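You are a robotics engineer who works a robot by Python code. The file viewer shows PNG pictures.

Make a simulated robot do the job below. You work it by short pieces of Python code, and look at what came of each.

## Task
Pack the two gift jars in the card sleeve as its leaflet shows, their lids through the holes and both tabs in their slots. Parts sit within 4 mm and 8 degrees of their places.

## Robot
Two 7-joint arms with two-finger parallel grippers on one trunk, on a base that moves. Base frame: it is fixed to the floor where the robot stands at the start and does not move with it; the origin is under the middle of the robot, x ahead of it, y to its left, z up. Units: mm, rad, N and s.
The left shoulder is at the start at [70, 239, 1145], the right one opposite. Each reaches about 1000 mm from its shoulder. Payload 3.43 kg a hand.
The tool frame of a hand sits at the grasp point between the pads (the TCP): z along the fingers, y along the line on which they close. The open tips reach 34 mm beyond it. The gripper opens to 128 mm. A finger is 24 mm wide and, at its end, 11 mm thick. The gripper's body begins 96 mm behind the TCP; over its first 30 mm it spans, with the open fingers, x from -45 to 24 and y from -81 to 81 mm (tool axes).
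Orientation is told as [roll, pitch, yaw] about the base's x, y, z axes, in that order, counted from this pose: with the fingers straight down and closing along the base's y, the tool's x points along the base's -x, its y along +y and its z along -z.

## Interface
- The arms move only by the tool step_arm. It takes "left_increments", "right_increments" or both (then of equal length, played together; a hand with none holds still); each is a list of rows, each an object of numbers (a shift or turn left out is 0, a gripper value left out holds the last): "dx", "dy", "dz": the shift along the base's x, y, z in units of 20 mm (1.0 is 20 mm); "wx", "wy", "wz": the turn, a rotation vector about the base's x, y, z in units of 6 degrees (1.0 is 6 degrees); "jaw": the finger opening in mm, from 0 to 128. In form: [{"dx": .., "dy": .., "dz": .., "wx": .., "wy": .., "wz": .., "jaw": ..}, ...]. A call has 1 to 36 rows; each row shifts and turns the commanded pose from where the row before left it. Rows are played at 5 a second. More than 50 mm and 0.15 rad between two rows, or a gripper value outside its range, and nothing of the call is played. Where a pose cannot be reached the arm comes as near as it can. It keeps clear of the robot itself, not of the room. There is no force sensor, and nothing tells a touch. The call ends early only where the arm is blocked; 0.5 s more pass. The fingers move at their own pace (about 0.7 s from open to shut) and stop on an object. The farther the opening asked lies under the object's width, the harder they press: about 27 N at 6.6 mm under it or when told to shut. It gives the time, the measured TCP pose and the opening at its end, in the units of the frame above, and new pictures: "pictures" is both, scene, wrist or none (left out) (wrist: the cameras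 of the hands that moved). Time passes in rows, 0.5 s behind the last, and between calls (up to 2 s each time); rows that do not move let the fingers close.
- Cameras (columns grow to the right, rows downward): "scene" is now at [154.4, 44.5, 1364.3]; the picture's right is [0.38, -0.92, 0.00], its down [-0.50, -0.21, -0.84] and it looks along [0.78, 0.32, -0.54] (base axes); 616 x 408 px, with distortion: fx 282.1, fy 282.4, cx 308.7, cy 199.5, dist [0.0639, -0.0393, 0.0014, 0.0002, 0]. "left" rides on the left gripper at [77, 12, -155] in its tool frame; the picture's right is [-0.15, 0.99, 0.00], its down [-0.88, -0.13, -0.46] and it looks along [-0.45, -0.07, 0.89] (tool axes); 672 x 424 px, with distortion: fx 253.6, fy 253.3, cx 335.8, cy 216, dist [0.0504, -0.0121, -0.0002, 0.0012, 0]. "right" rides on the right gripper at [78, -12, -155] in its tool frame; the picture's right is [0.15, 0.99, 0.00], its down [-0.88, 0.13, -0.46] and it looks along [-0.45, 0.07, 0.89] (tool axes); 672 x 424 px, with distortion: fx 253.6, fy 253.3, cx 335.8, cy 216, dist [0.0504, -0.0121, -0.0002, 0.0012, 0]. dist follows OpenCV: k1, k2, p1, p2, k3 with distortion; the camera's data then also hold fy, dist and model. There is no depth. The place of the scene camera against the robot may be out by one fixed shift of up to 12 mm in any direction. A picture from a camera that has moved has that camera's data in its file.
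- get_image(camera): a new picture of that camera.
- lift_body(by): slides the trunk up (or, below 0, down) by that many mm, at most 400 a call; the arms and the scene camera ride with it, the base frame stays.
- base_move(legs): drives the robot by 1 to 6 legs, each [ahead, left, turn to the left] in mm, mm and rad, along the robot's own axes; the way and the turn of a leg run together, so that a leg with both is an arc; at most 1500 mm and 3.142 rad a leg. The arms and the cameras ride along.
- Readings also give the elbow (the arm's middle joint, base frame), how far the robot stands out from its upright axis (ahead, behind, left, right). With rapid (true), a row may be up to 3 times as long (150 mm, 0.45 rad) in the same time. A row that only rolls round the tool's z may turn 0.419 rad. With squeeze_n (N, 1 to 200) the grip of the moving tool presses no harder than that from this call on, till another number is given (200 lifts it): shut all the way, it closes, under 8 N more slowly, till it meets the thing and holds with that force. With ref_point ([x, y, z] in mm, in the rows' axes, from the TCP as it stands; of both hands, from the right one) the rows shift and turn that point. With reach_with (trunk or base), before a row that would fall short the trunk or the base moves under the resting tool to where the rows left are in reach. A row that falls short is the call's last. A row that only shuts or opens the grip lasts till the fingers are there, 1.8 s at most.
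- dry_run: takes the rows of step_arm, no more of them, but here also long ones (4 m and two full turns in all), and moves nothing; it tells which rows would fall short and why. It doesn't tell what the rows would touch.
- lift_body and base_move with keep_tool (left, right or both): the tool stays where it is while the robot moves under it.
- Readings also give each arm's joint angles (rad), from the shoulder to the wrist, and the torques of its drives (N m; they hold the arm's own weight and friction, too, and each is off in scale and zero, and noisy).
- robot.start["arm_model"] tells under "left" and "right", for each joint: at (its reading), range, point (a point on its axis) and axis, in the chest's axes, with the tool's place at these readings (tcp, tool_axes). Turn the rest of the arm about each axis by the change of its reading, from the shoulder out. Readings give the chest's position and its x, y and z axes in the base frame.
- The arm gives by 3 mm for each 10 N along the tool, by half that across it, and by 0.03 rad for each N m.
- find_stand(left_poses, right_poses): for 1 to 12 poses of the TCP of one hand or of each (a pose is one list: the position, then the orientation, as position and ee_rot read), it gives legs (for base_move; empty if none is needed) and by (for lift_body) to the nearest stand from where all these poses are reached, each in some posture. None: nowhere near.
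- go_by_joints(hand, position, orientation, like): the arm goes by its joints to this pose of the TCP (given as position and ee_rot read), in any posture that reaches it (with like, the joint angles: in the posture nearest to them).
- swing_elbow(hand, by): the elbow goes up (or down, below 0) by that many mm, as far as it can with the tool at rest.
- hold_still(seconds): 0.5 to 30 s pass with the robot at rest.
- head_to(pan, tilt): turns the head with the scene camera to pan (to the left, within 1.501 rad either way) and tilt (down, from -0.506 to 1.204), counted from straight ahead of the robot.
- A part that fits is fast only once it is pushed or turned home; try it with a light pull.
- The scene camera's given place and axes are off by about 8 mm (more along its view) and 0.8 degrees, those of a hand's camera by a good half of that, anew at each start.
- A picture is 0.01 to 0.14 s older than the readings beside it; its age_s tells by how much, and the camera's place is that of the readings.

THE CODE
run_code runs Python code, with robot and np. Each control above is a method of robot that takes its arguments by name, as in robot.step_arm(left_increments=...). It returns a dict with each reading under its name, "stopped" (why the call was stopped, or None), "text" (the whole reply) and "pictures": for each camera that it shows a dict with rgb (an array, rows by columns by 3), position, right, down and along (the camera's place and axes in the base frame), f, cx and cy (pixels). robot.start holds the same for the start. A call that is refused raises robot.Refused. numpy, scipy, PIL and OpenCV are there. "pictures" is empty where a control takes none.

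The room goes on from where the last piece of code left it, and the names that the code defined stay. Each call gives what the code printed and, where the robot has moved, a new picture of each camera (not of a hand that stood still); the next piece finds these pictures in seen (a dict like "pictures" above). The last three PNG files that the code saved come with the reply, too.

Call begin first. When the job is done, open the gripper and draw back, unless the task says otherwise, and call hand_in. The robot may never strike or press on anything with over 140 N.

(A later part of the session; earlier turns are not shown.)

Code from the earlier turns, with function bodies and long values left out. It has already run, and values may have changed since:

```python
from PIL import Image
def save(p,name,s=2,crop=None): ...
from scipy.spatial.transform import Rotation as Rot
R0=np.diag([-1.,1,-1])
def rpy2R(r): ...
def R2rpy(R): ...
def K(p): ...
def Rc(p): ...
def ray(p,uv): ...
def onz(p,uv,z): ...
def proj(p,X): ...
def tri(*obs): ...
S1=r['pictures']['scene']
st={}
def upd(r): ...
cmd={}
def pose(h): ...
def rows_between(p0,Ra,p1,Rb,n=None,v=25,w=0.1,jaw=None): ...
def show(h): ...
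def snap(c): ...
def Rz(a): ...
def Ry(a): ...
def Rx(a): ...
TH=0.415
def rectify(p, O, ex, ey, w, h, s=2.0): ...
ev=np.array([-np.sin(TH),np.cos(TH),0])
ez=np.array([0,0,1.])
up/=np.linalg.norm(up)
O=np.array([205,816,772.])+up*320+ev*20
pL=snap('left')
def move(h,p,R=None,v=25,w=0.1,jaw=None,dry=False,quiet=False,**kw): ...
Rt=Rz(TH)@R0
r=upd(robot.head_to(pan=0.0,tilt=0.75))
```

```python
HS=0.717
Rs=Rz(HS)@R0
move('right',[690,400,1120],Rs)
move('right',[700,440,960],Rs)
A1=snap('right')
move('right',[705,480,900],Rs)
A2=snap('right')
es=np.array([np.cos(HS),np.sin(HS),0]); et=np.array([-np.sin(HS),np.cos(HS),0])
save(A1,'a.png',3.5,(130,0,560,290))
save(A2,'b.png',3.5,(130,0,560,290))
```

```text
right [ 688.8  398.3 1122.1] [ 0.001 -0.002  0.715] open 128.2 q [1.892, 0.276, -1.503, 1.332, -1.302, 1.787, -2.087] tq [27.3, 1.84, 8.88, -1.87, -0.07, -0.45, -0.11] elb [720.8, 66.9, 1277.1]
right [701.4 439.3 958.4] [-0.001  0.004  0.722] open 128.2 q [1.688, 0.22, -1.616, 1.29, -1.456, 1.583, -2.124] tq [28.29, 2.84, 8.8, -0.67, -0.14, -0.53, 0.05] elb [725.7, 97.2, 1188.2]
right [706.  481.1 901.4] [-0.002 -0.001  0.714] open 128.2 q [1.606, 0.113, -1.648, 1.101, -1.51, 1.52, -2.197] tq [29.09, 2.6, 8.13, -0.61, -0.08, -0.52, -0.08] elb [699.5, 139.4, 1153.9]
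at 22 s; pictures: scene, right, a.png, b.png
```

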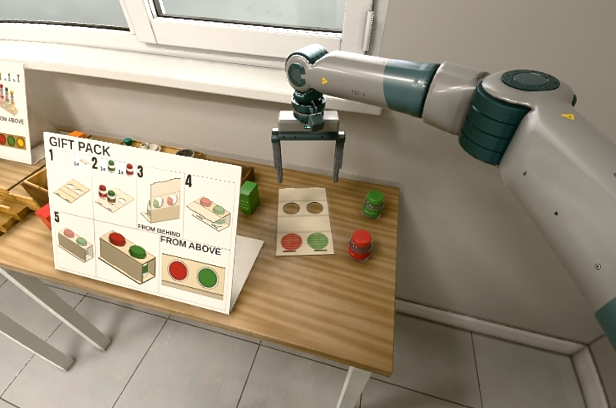

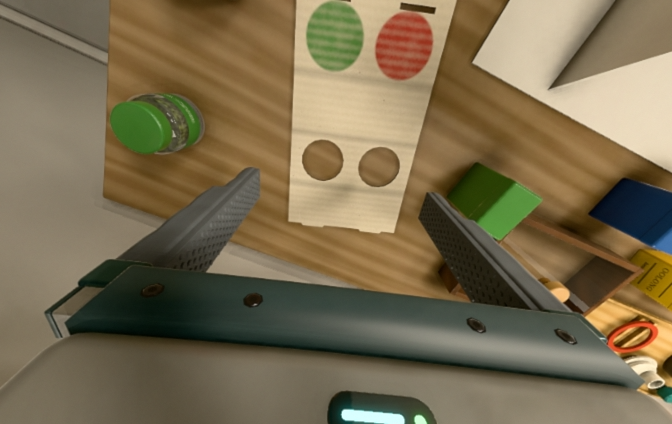

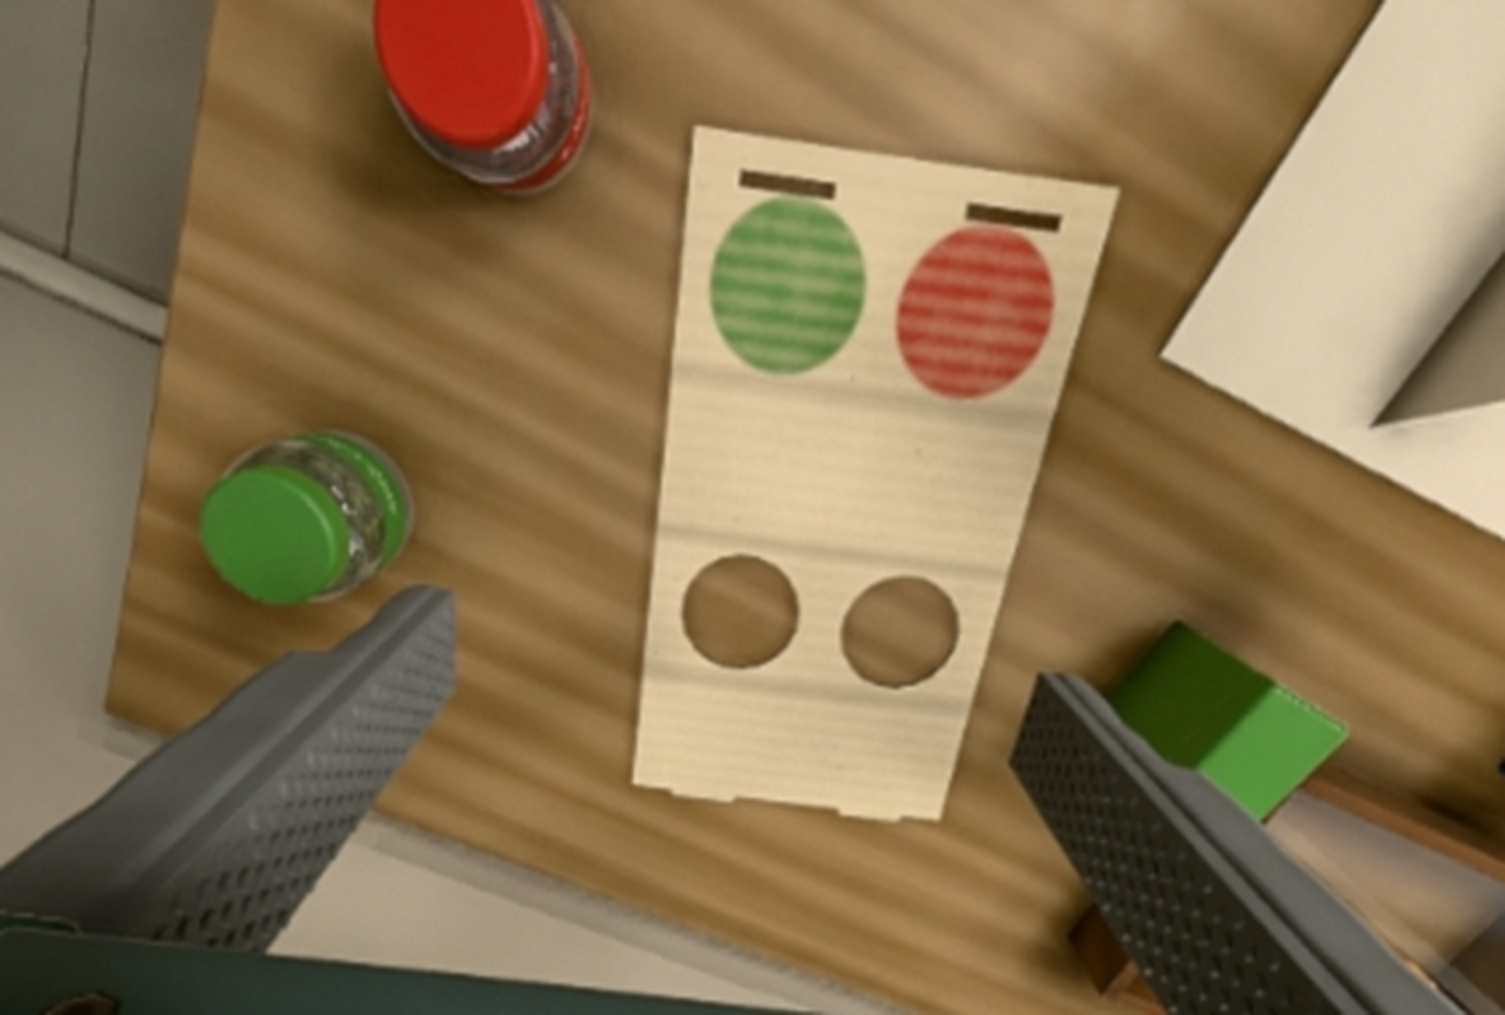

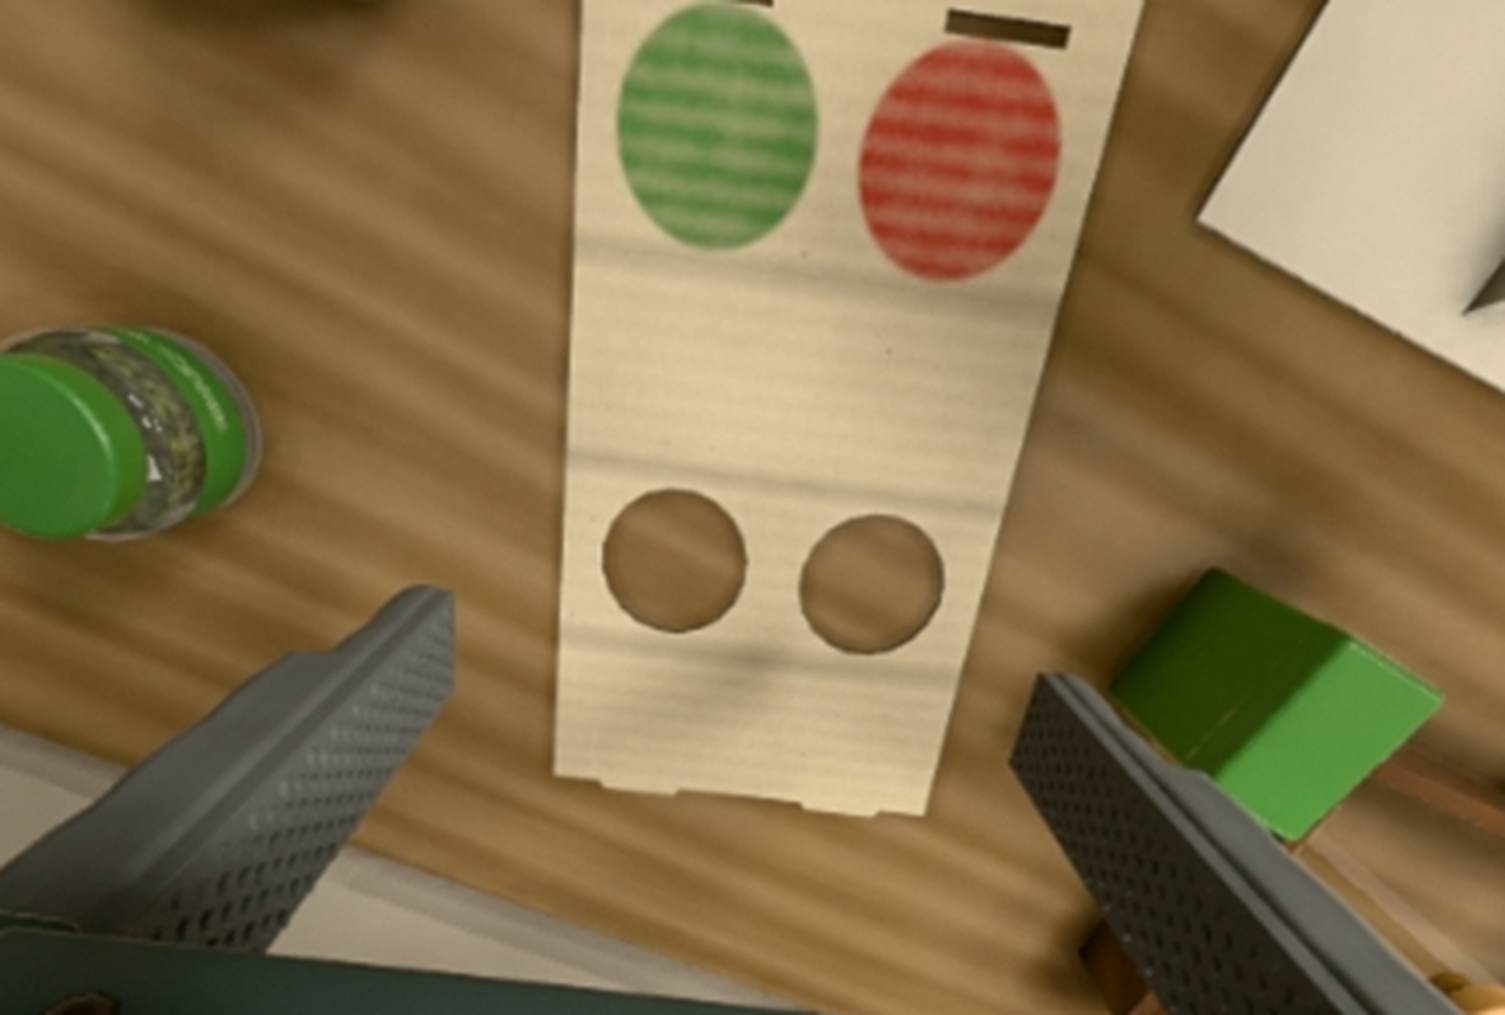

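```python
def snapp(h):
    r=robot.get_image(camera=h); p=r['pictures'][h]
    p['tcp'],p['R']=pose(h); p['hand']=h
    return p
r=robot.get_image(camera='right'); print(r.keys())
move('right',[660,420,910],Rs)
A3=snapp('right')
move('right',[690,440,910],Rz(HS+0.7)@R0)
A4=snapp('right')
move('right',[720,430,920],Rz(HS-0.9)@R0)
A5=snapp('right')
save(A3,'a.png',3.5,(130,0,560,290))
save(A4,'b.png',3.5,(130,0,560,290))
save(A5,'c.png',3.5,(180,0,610,290))
```

```text
dict_keys(['stopped', 'text', 'taken', 'pictures'])
right [658.5 420.4 906.5] [-0.002 -0.005  0.713] open 128.2 q [1.627, 0.255, -1.644, 1.487, -1.52, 1.511, -1.955] tq [26.79, 1.91, 9.94, -0.56, 0.12, -0.33, -0.09] elb [734.4, 86.2, 1163.6]
right [688.9 440.9 910.7] [0.007 0.009 1.423] open 128.2 q [1.613, 0.215, -1.62, 1.316, -1.513, 1.546, -2.794] tq [28.57, 1.49, 9.38, -0.32, -0.08, -0.57, -0.08] elb [723.7, 104.0, 1155.0]
right [719.2 432.  918.9] [-0.002 -0.007 -0.182] open 128.2 q [1.635, 0.244, -1.655, 1.288, -1.499, 1.525, -1.248] tq [28.81, 1.49, 9.08, -1.23, 0.01, -0.38, 0.01] elb [732.6, 92.1, 1171.1]
at 29 s; pictures: scene, right, a.png, b.png, c.png
```

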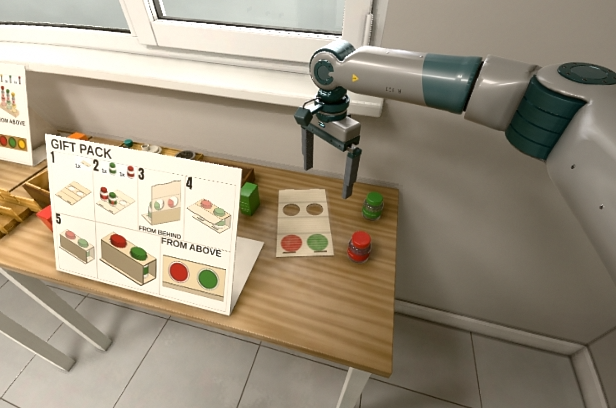

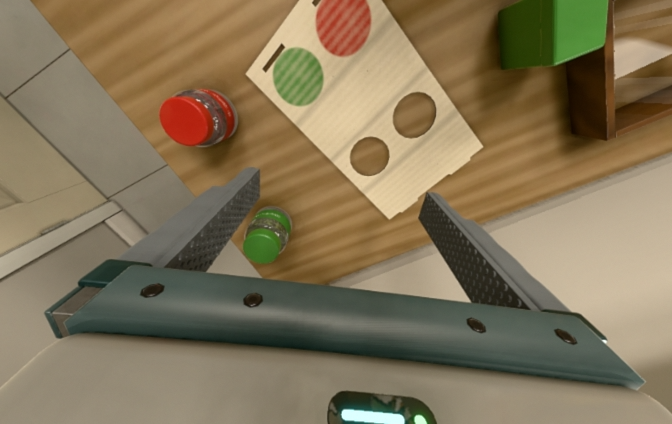

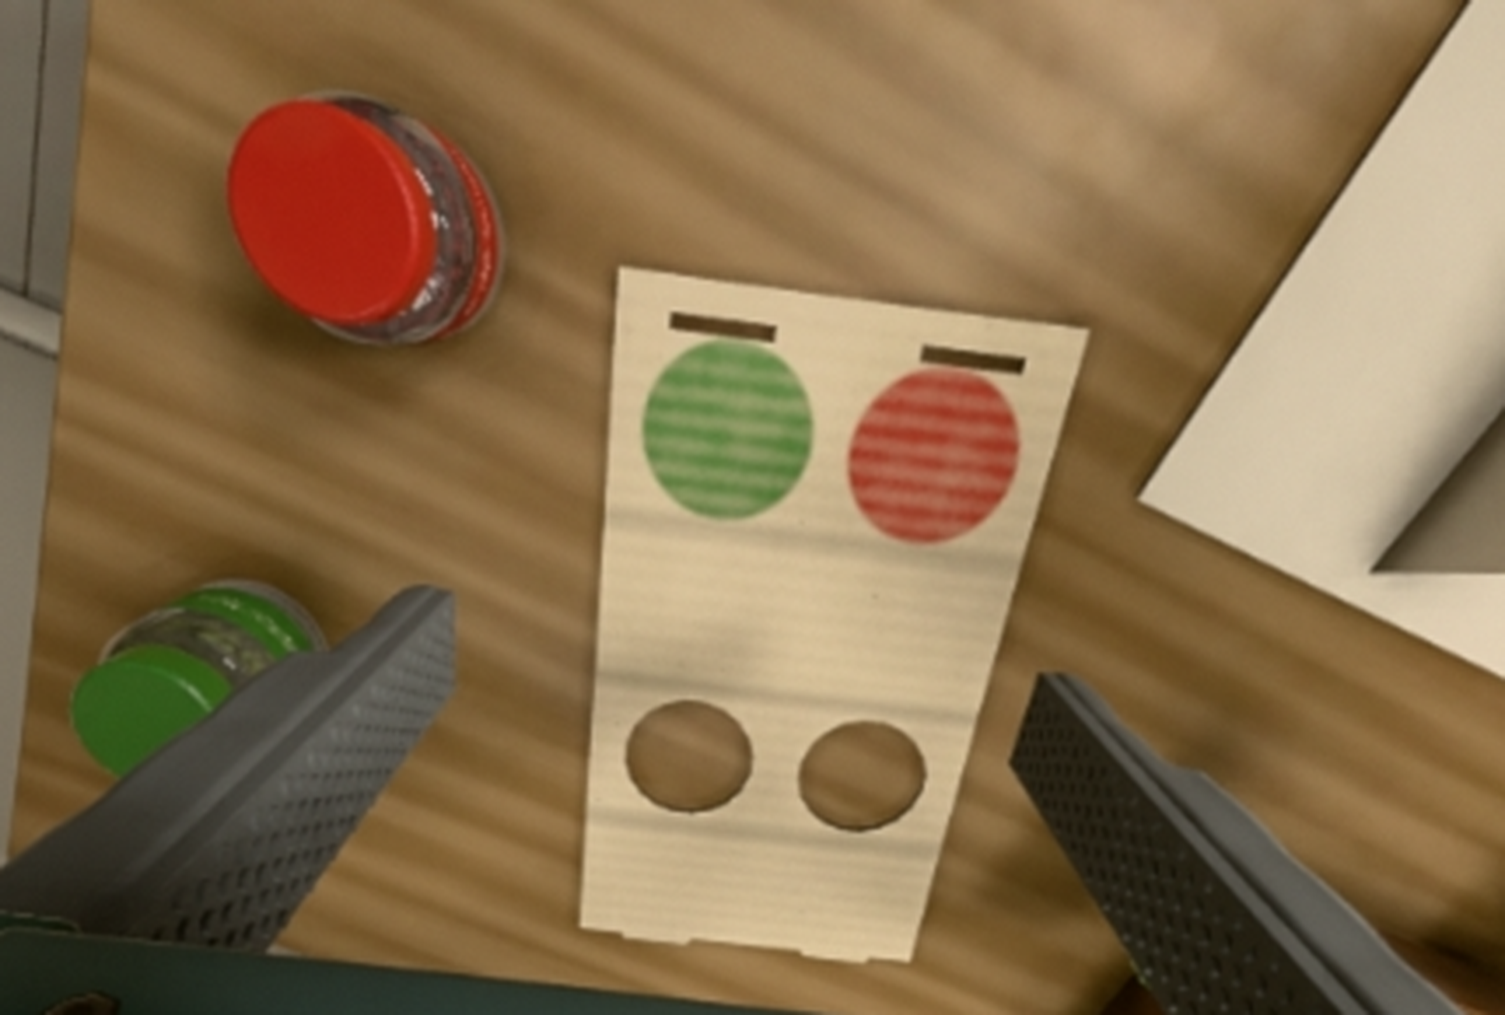

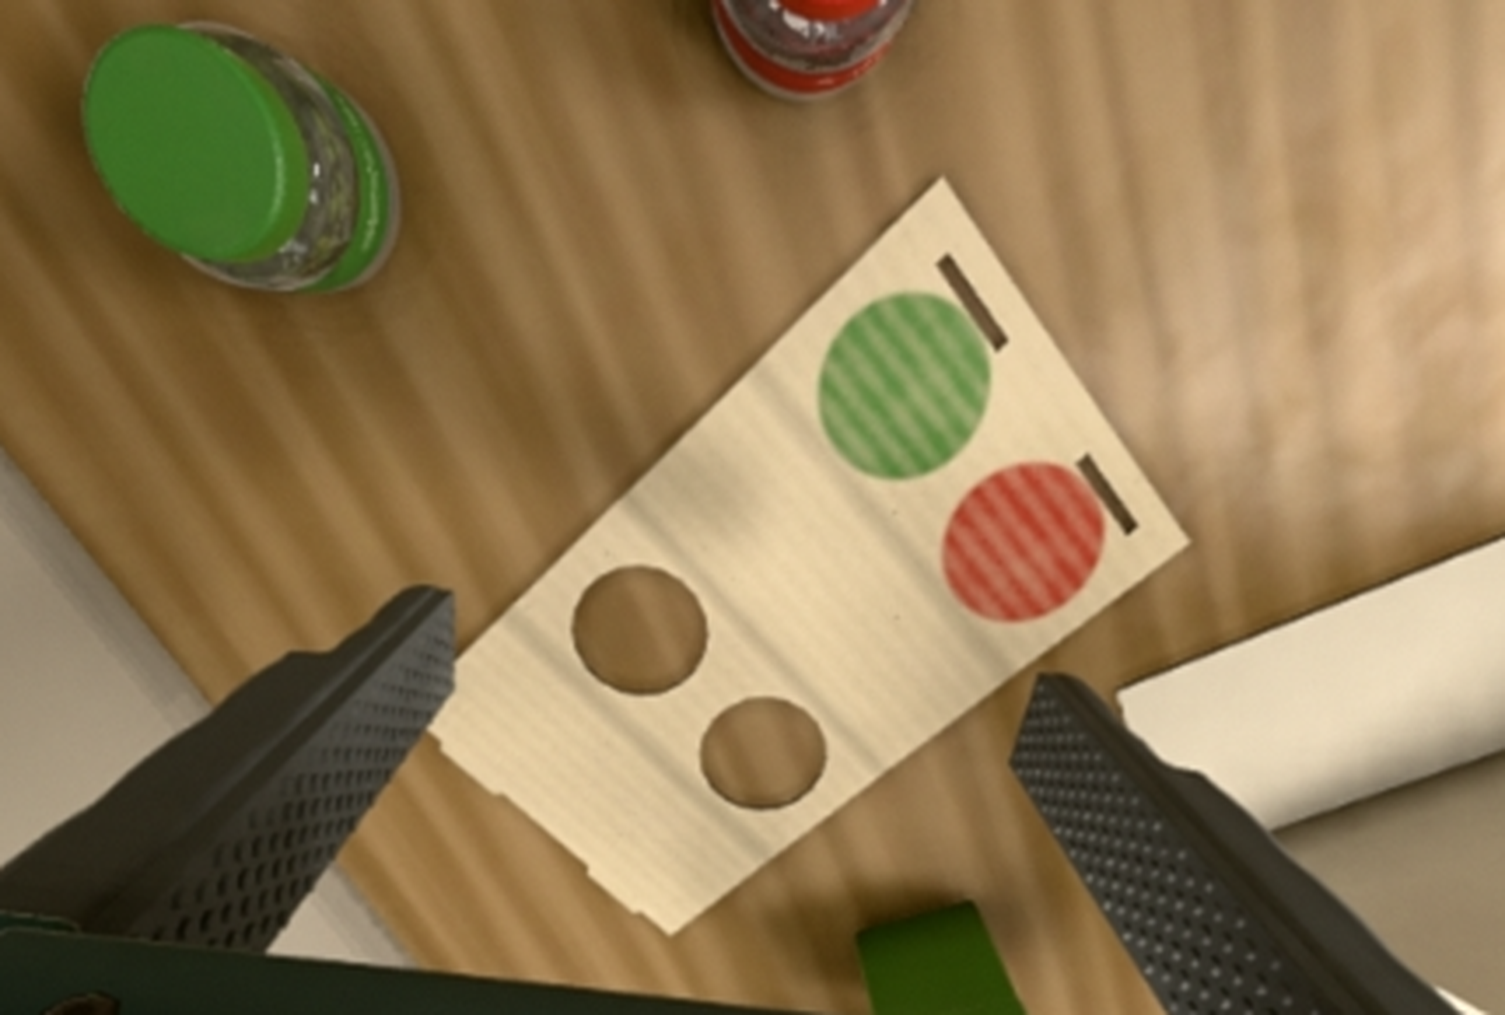

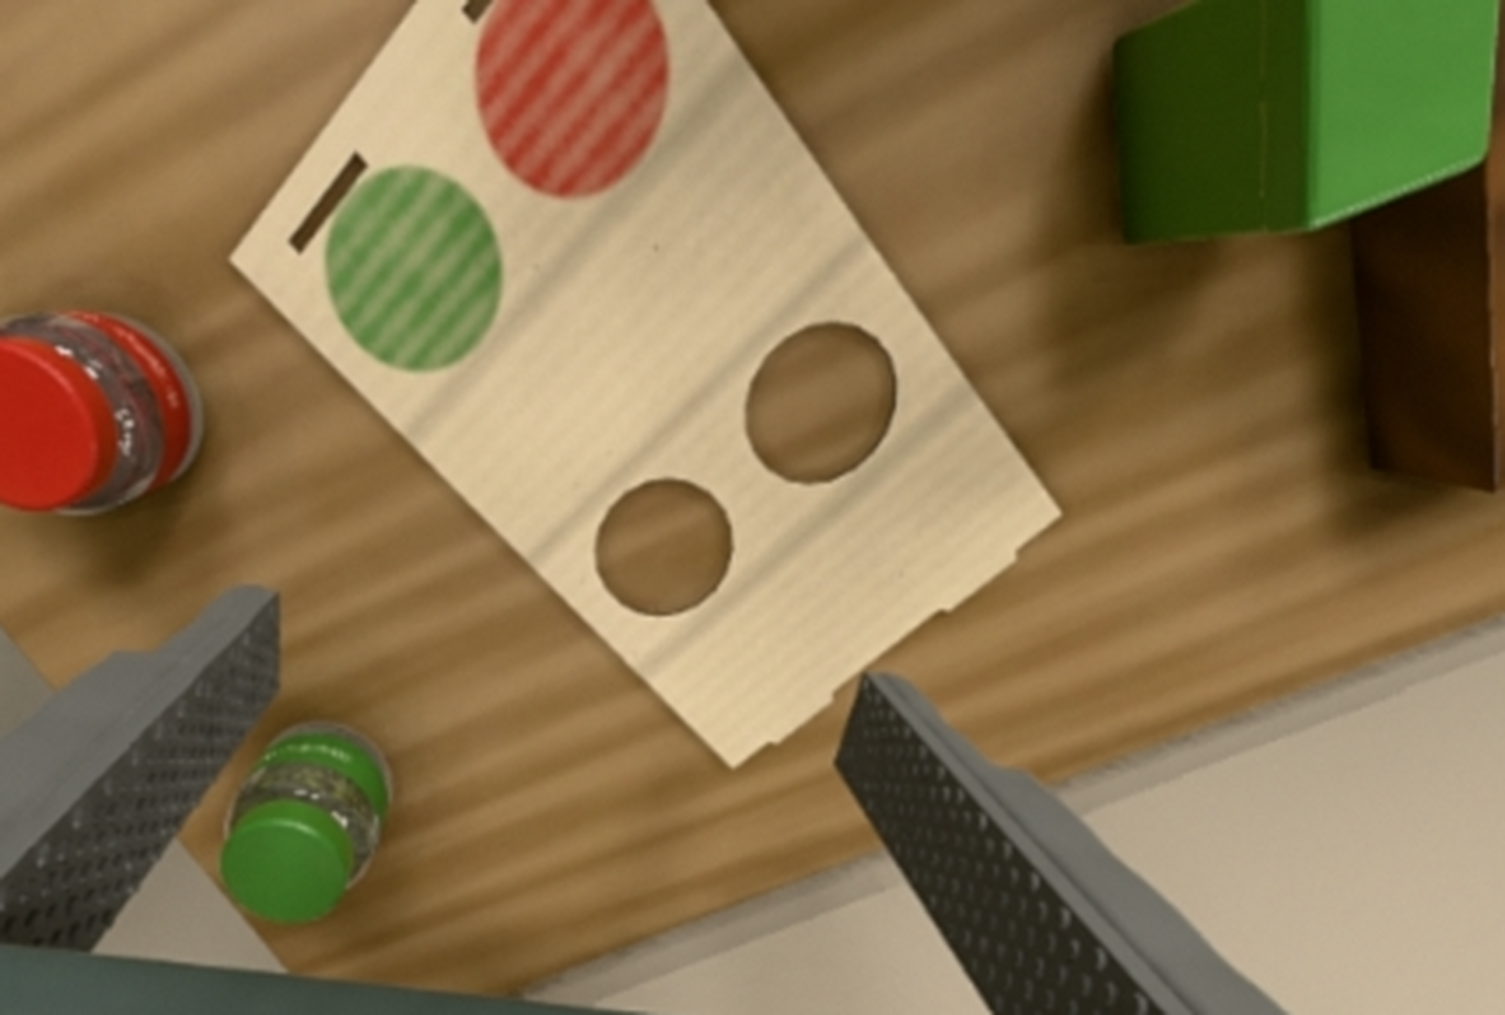

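```python
from scipy.optimize import least_squares
def zc(X,Y,x0=130,y0=0,s=3.5): return (x0+(X+.5)/s-.5,y0+(Y+.5)/s-.5)
obs=[(A1,130,dict(NR=(696,126),NL=(1119,188),FR=(633,783),FL=(941,820),SG=(787,184),SR=(1013,217),HG=(741,611),HR=(900,632),LF=(1161,355))),
(A2,130,dict(FR=(555,774),FL=(925,814),SR=(1008,29),HG=(675,560),HR=(872,584),LF=(1197,219))),
(A3,130,dict(NR=(620,266),NL=(1089,329),FR=(580,927),FL=(911,961),SG=(722,326),SR=(972,360),HG=(689,756),HR=(862,775),LF=(1138,498))),
(A4,130,dict(NR=(942,177),NL=(1190,541),FL=(672,936),SG=(972,302),SR=(1107,493),HG=(640,630),HR=(763,753),LF=(1117,692))),
(A5,180,dict(NR=(230,260),FR=(734,769),FL=(1062,514),SG=(328,203),HG=(664,547),HR=(821,402)))]
OB=[(p,k,zc(*uv,x0)) for p,x0,d in obs for k,uv in d.items()]
def corr(p,m):
    q=dict(p); R=Rc(p); U,_,Vt=np.linalg.svd(R); R=U@Vt
    q['position']=np.array(p['position'])+R@m[:3]; R=R@Rot.from_rotvec(m[3:6]).as_matrix()
    q['right'],q['down'],q['along']=R.T; return q
def bundle(OB,m0=np.zeros(6)):
    names=sorted({k for _,k,_ in OB})
    X0=[tri(*[(p,uv) for p,k2,uv in OB if k2==k])[0] for k in names]
    views=[]
    for p,_,_ in OB:
        if not any(p is v for v in views): views.append(p)
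    vi=[[i for i,v in enumerate(views) if v is p][0] for p,_,_ in OB]
    nv=len(views)
    def f(x):
        m=x[:6];dv=x[6:6+6*nv].reshape(nv,6);X=x[6+6*nv:].reshape(-1,3)
        cs=[corr(v,m+dv[i]) for i,v in enumerate(views)]
        res=[(proj(cs[i],X[names.index(k)])[0]-uv)/0.35 for i,(p,k,uv) in zip(vi,OB)]
        return np.r_[np.concatenate(res),m[:3]/3,m[3:]/0.006,(dv[:,:3]/0.4).ravel(),(dv[:,3:]/0.0015).ravel()]
    s=least_squares(f,np.r_[m0,np.zeros(6*nv),np.ravel(X0)],x_scale='jac')
    C=np.linalg.inv(s.jac.T@s.jac); sd=np.sqrt(np.diag(C))
    print('mount',s.x[:3],s.x[3:6]*57.3,'sd',sd[:3],sd[3:6]*57.3,'rms px',np.sqrt(np.mean(s.fun[:2*len(OB)]**2))*.35)
    P=dict(zip(names,s.x[6+6*nv:].reshape(-1,3)))
    for k,d in zip(names,sd[6+6*nv:].reshape(-1,3)): print(k,P[k],d)
    return s.x[:6],P
mR,P=bundle(OB)
print(np.linalg.norm(P['NR']-P['NL']),np.linalg.norm(P['FR']-P['FL']),np.linalg.norm(P['FR']-P['NR']),np.linalg.norm(P['FL']-P['NL']))
d=(P['FR']+P['FL']-P['NR']-P['NL']);print(np.arctan2(d[1],d[0]))
```

```text
mount [-4.158  2.382  1.143] [ 0.111 -0.221 -0.117] sd [1.355 1.815 2.732] [0.215 0.24  0.288] rms px 0.19916890572743726
FL [714.724 596.939 770.041] [1.22  2.136 4.626]
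FR [809.94  495.899 766.602] [1.854 1.311 4.798]
HG [722.71  466.155 763.935] [0.781 0.811 4.271]
HR [677.939 515.585 763.14 ] [0.822 1.181 4.357]
LF [549.698 490.342 763.769] [1.447 1.257 4.197]
NL [537.66  435.631 766.176] [1.55  1.134 4.359]
NR [631.601 332.956 765.179] [0.922 1.027 4.141]
SG [618.529 364.006 763.88 ] [0.934 0.872 4.152]
SR [567.244 420.447 764.054] [1.226 0.936 4.049]
139.16891175060866 138.87738872452414 241.5722062711693 239.55513126757916
0.7395948091038158
at 29 s; pictures: none, as the robot has not moved
```

```python
HS=0.7396
es=np.array([np.cos(HS),np.sin(HS),0]); et=np.array([-np.sin(HS),np.cos(HS),0])
C0=(P['NR']+P['NL'])/2; C0[2]=765
print(C0)
def W(s,t,h=0): return C0+s*es+t*et+h*ez
def Sx(X): d=np.array(X)-C0; return np.array([d@es,d@et,d[2]])
from PIL import ImageDraw
def top(p,name,h=0,s0=-20,s1=260,t0=-100,t1=100,sc=4.5,grid=10,m=None):
    q=corr(p,m) if m is not None else p
    im=Image.fromarray(rectify(q,W(s0,t1,h),es,-et,s1-s0,t1-t0,sc)); d=ImageDraw.Draw(im,'RGBA')
    for s in range(int(np.ceil(s0/grid))*grid,int(s1),grid):
        d.line([((s-s0)*sc,0),((s-s0)*sc,im.size[1])],fill=(0,0,255,90 if s%50==0 else 35)); d.text(((s-s0)*sc+2,2),str(s),fill=(0,0,160))
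    for t in range(int(np.ceil(t0/grid))*grid,int(t1),grid):
        d.line([(0,(t1-t)*sc),(im.size[0],(t1-t)*sc)],fill=(0,0,255,90 if t%50==0 else 35)); d.text((2,(t1-t)*sc+2),str(t),fill=(0,0,160))
    im.save(name); return im
top(A3,'a.png',m=mR,sc=5.4); top(A2,'b.png',m=mR,sc=5.4)
im=Image.fromarray(A3['rgb'][140:260,200:480]).resize((280*5,120*5),Image.BICUBIC); d=ImageDraw.Draw(im)
for m,c in ((np.zeros(6),'red'),(mR,'cyan')):
    for x in(-12,12):
        for y in(-64.1,64.1):
            u,v=proj(corr(A3,m),A3['tcp']+A3['R']@np.array([x,y,34]))[0]; X,Y=(u-200+.5)*5,(v-140+.5)*5
            d.ellipse([X-3,Y-3,X+3,Y+3],outline=c)
im.save('c.png')
```

```text
[584.631 384.294 765.   ]
at 29 s; pictures: a.png, b.png, c.png
```

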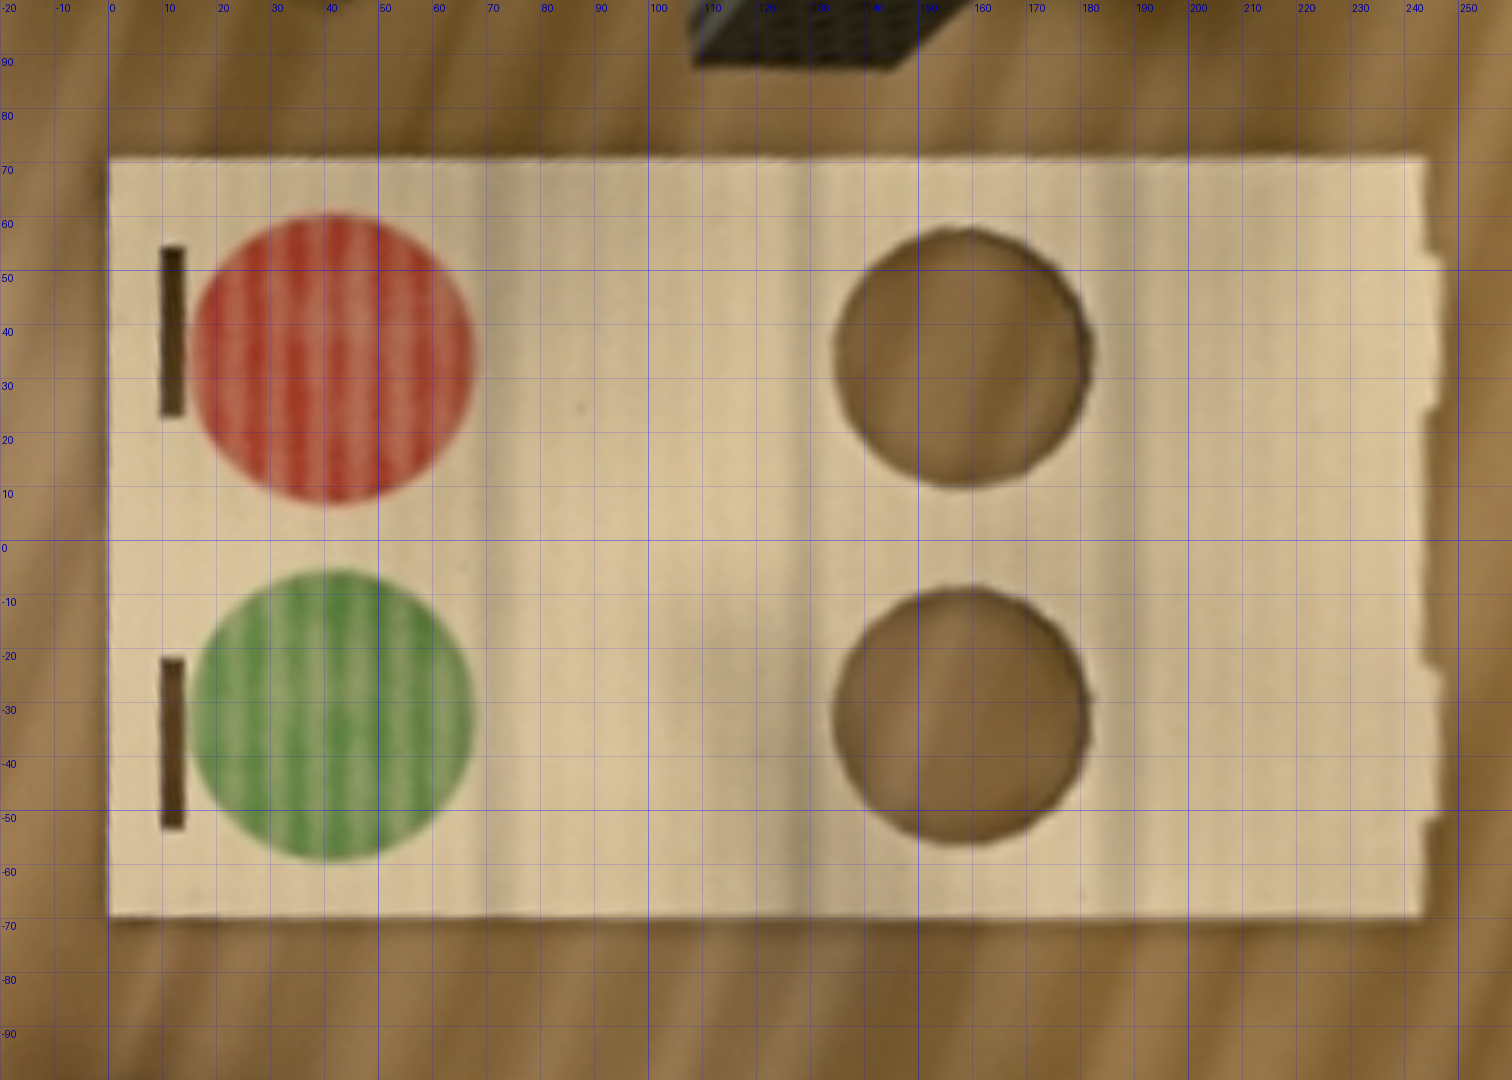

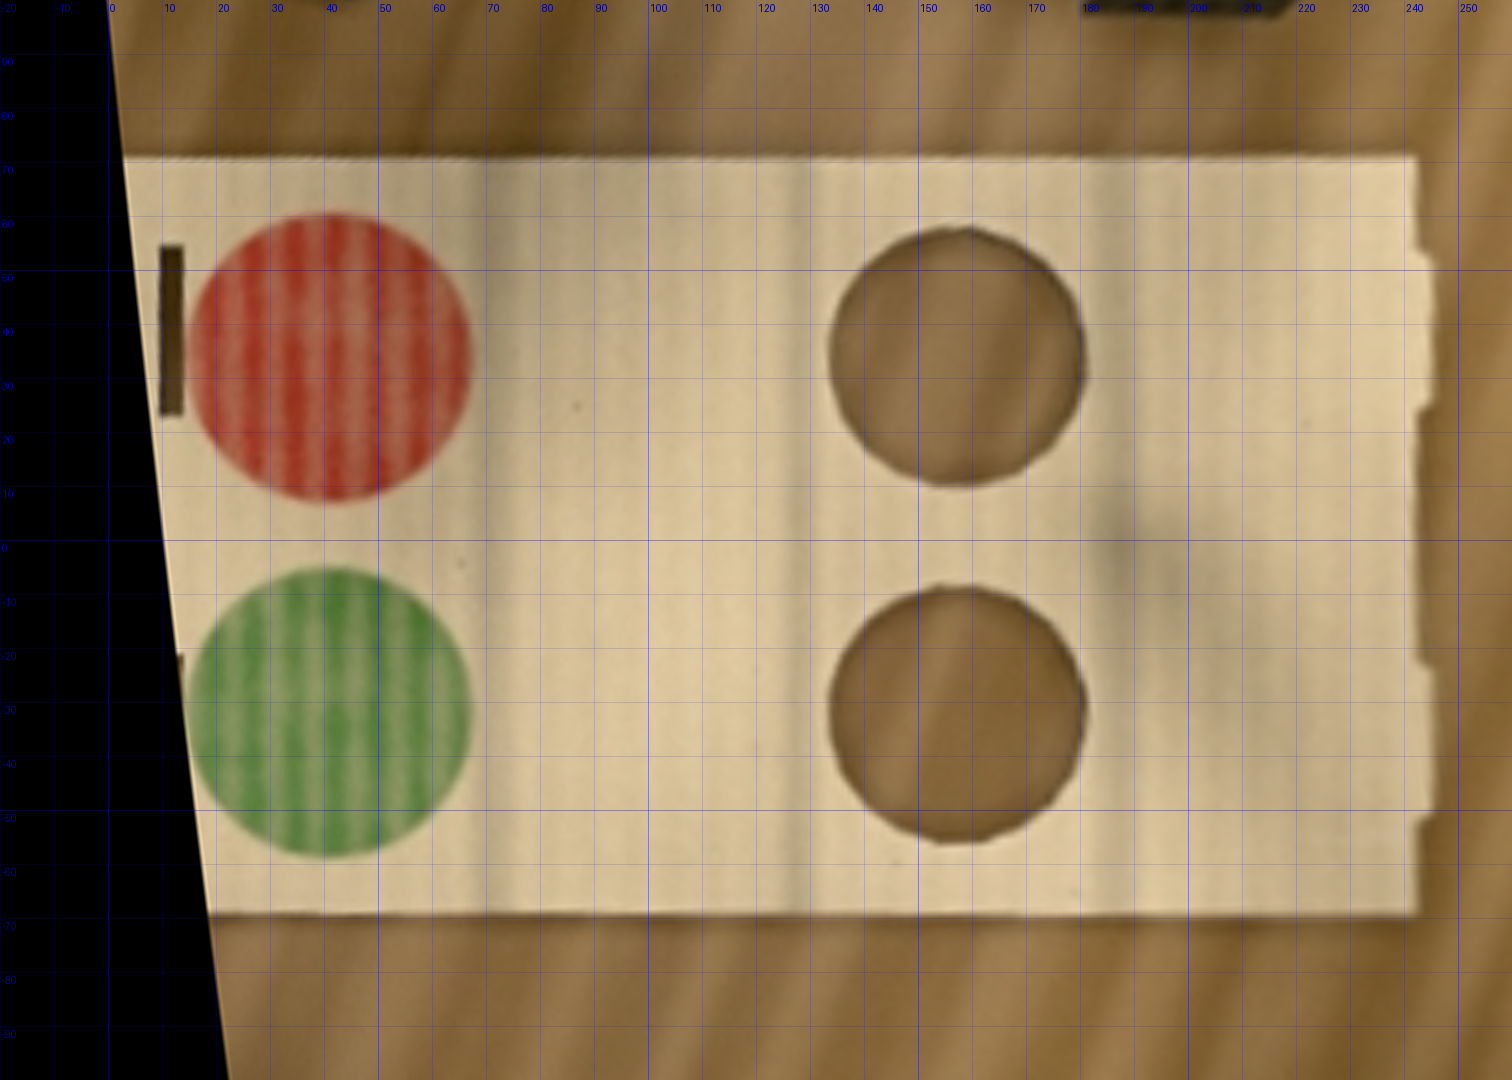

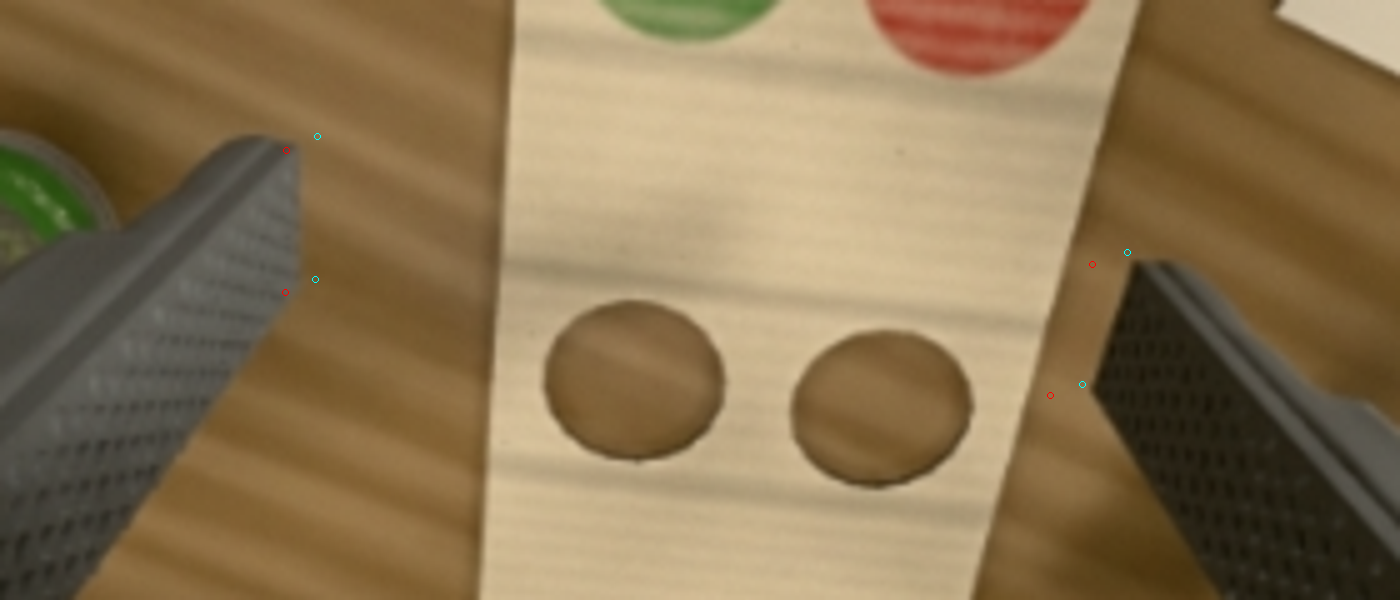

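```python
def sync(h): cmd[h]=pose(h)
sync('right'); sync('left')
def play(h,wps,v=25,w=0.1,jaw=None,hold=0,quiet=False,dry=False,**kw):
    """wps: list of (p,R) commanded waypoints"""
    p0,Ra=cmd[h]; rows=[]
    for p,R in wps:
        p=np.array(p,float); R=Ra if R is None else R
        rows+=rows_between(p0,Ra,p,R,v=v,w=w,jaw=jaw); p0,Ra=p,R
    rows+=[dict(dx=0.) for _ in range(hold)]
    if dry:
        print(robot.dry_run(**{h+'_increments':rows[:36]})['text']); return
    for i in range(0,len(rows),36):
        r=upd(robot.step_arm(**{h+'_increments':rows[i:i+36]},**kw))
        extra=[l for l in r['text'].split('\n') if not l.split(':')[0] in r]
        if extra: print('NOTE',extra)
        if r['stopped'] or extra: break
    cmd[h]=(p0,Ra)
    p1,R1=pose(h); e=p1-p0; ea=Rot.from_matrix(R1@Ra.T).as_rotvec()
    if r['stopped'] or np.linalg.norm(e)>12 or np.linalg.norm(ea)>0.06:
        print('OFF -> resync'); sync(h)
    if not quiet: print(h,'sth',Sx(p1),'err',np.array([e@es,e@et,e[2]]),ea,'open',st[h+'_opening'],'\n   q',st[h+'_joint angles'],'tq',st[h+'_joint torques'])
    return r
def go(h,p,R=None,**kw): return play(h,[(p,R)],**kw)
def jaw(h,j,n=3,**kw):
    r=upd(robot.step_arm(**{h+'_increments':[dict(jaw=float(j))]+[dict(dx=0.)]*(n-1)},**kw)); print('opening',st[h+'_opening']); return r
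Rs=Rz(HS)@R0
go('right',W(20,-50,150),Rs,jaw=0)
B1=snapp('right')
go('right',W(-50,-50,120),Rs)
go('right',W(-50,-50,55),Rs,v=15)
go('right',W(-50,-50,55),Rs)
for h in (48,44,42):
    go('right',W(-50,-50,h),Rs,v=3)
```

```text
right sth [ 19.449 -52.525 151.1  ] err [-0.551 -2.525  1.1  ] [ 0.003 -0.002 -0.006] open 0.1 
   q [1.646, 0.375, -1.646, 1.745, -1.517, 1.508, -1.836] tq [25.96, 2.12, 10.36, -0.21, 0.09, -0.34, -0.1]
right sth [-50.139 -52.388 120.   ] err [-0.139 -2.388  0.   ] [ 0.003 -0.002 -0.006] open 0.1 
   q [1.604, 0.417, -1.672, 1.981, -1.585, 1.477, -1.641] tq [23.45, 1.25, 9.34, -0.1, 0.02, -0.45, -0.06]
right sth [-50.893 -52.918  54.7  ] err [-0.893 -2.918 -0.3  ] [ 0.001 -0.    -0.006] open 0.1 
   q [1.52, 0.407, -1.745, 1.957, -1.693, 1.407, -1.641] tq [23.27, 2.49, 9.4, 0.84, -0.08, -0.59, -0.04]
right sth [-51.102 -52.998  54.6  ] err [-1.102 -2.998 -0.4  ] [ 0.001 -0.    -0.006] open 0.1 
   q [1.52, 0.408, -1.745, 1.957, -1.693, 1.407, -1.641] tq [23.41, 2.54, 9.13, 1.04, -0.06, -0.42, -0.06]
right sth [-50.454 -51.694  49.3  ] err [-0.454 -1.694  1.3  ] [ 0.001 -0.    -0.006] open 0.1 
   q [1.513, 0.407, -1.751, 1.953, -1.702, 1.403, -1.639] tq [23.78, 1.45, 9.26, 1.31, -0.05, -0.52, -0.03]
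right sth [-50.643 -52.198  46.2  ] err [-0.643 -2.198  2.2  ] [ 0.001 -0.    -0.006] open 0.1 
   q [1.506, 0.405, -1.754, 1.95, -1.709, 1.398, -1.642] tq [23.56, 1.22, 9.8, 0.07, -0.13, -0.5, -0.1]
right sth [-50.097 -51.749  43.   ] err [-0.097 -1.749  1.   ] [ 0.001 -0.    -0.006] open 0.1 
   q [1.503, 0.405, -1.756, 1.946, -1.712, 1.396, -1.642] tq [24.25, 2.82, 10.12, 0.45, -0.02, -0.43, -0.07]
at 38 s; pictures: scene, right
```

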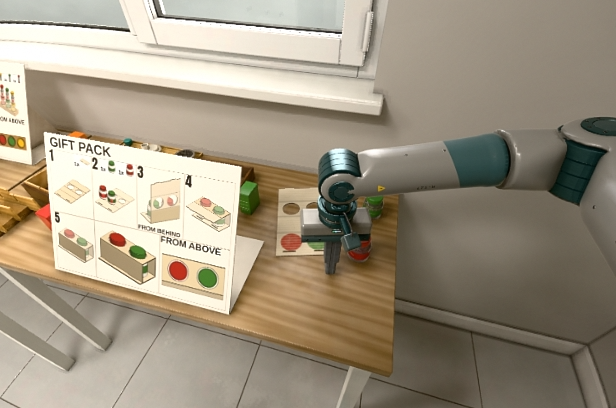

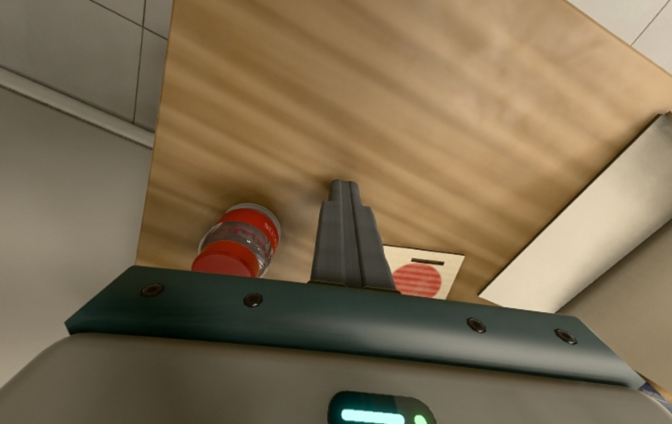

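```python
def rebias(h,e,ea=(0,0,0)):
    p,R=cmd[h]; cmd[h]=(p+e[0]*es+e[1]*et+e[2]*ez,Rot.from_rotvec(ea).as_matrix()@R)
rebias('right',(-0.4,-2.3,0.5),(0.001,0,-0.006))
for h in (40,38,36,34.5,33,31.5,30,28.5,27):
    go('right',W(-50,-50,h),Rs,v=3,quiet=True)
    z=Sx(pose('right')[0]); print(h,z,st['right_joint torques'])
    if z[2]-h>2.8: break
```

```text
40 [-48.445 -49.195  41.2  ] [23.85, 1.53, 8.91, 0.39, -0.08, -0.52, -0.05]
38 [-50.166 -48.708  39.4  ] [23.73, 2.74, 9.28, 0.7, -0.06, -0.48, -0.05]
36 [-48.868 -49.215  36.4  ] [23.3, 2.06, 9.55, 0.56, -0.07, -0.54, -0.01]
34.5 [-50.175 -50.053  36.3  ] [23.66, 2.32, 9.73, 1.25, -0.16, -0.54, -0.1]
33 [-50.548 -48.088  34.7  ] [23.33, 2.75, 9.32, 1.07, -0.09, -0.53, -0.03]
31.5 [-49.796 -49.045  32.9  ] [23.47, 2.14, 10.24, 1.22, -0.14, -0.46, -0.17]
30 [-51.052 -47.899  32.6  ] [23.75, 1.89, 9.49, 0.64, -0.16, -0.44, 0.02]
28.5 [-52.266 -49.229  29.6  ] [23.26, 2.61, 8.87, 1.48, -0.13, -0.55, -0.02]
27 [-51.17  -49.957  30.2  ] [21.98, 2.1, 8.74, 0.52, -0.03, -0.48, -0.16]
at 43 s; pictures: scene, right
```

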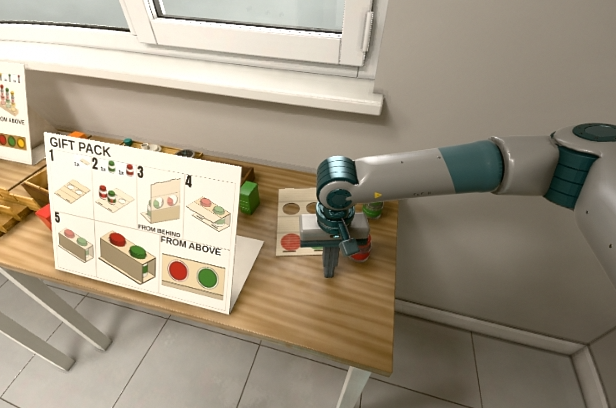

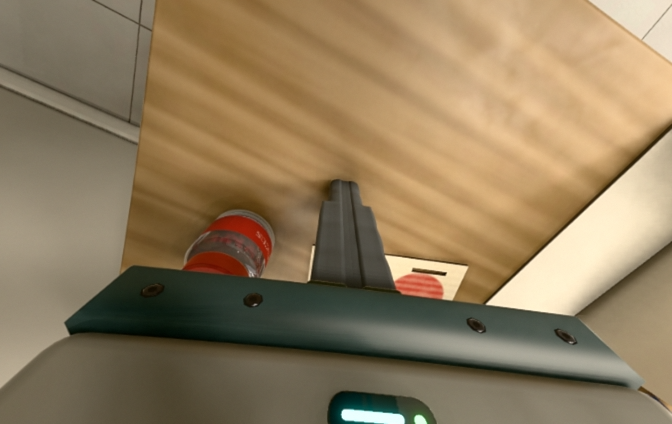

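```python
for h in (25.5,24):
    go('right',W(-50,-50,h),Rs,v=3,quiet=True)
    z=Sx(pose('right')[0]); print(h,z,st['right_joint torques'])
B2=snapp('right')
go('right',W(-50,-50,60),Rs,v=10)
go('right',W(-30,-60,150),Rs,jaw=128)
B3=snapp('right')
save(B2,'a.png',3.5,(130,100,560,330))
save(B3,'b.png',3.5,(130,0,560,290))
```

```text
25.5 [-51.17  -49.957  30.2  ] [21.74, 1.41, 8.58, -0.13, -0.51, -0.92, -0.07]
24 [-51.17  -49.957  30.2  ] [21.22, 1.02, 8.13, -0.74, -0.78, -1.19, -0.06]
right sth [-50.544 -49.716  61.1  ] err [-0.544  0.284  1.1  ] [-0.    -0.003  0.003] open 0.1 
   q [1.525, 0.403, -1.733, 1.957, -1.682, 1.419, -1.648] tq [23.93, 1.19, 10.1, 0.32, 0.05, -0.38, -0.11]
right sth [-29.487 -59.723 150.5  ] err [0.513 0.277 0.5  ] [-0.001 -0.001  0.003] open 128.0 
   q [1.662, 0.422, -1.66, 1.92, -1.515, 1.496, -1.719] tq [24.58, 2.09, 9.9, -1.4, 0.09, -0.39, -0.14]
at 46 s; pictures: scene, right, a.png, b.png
```

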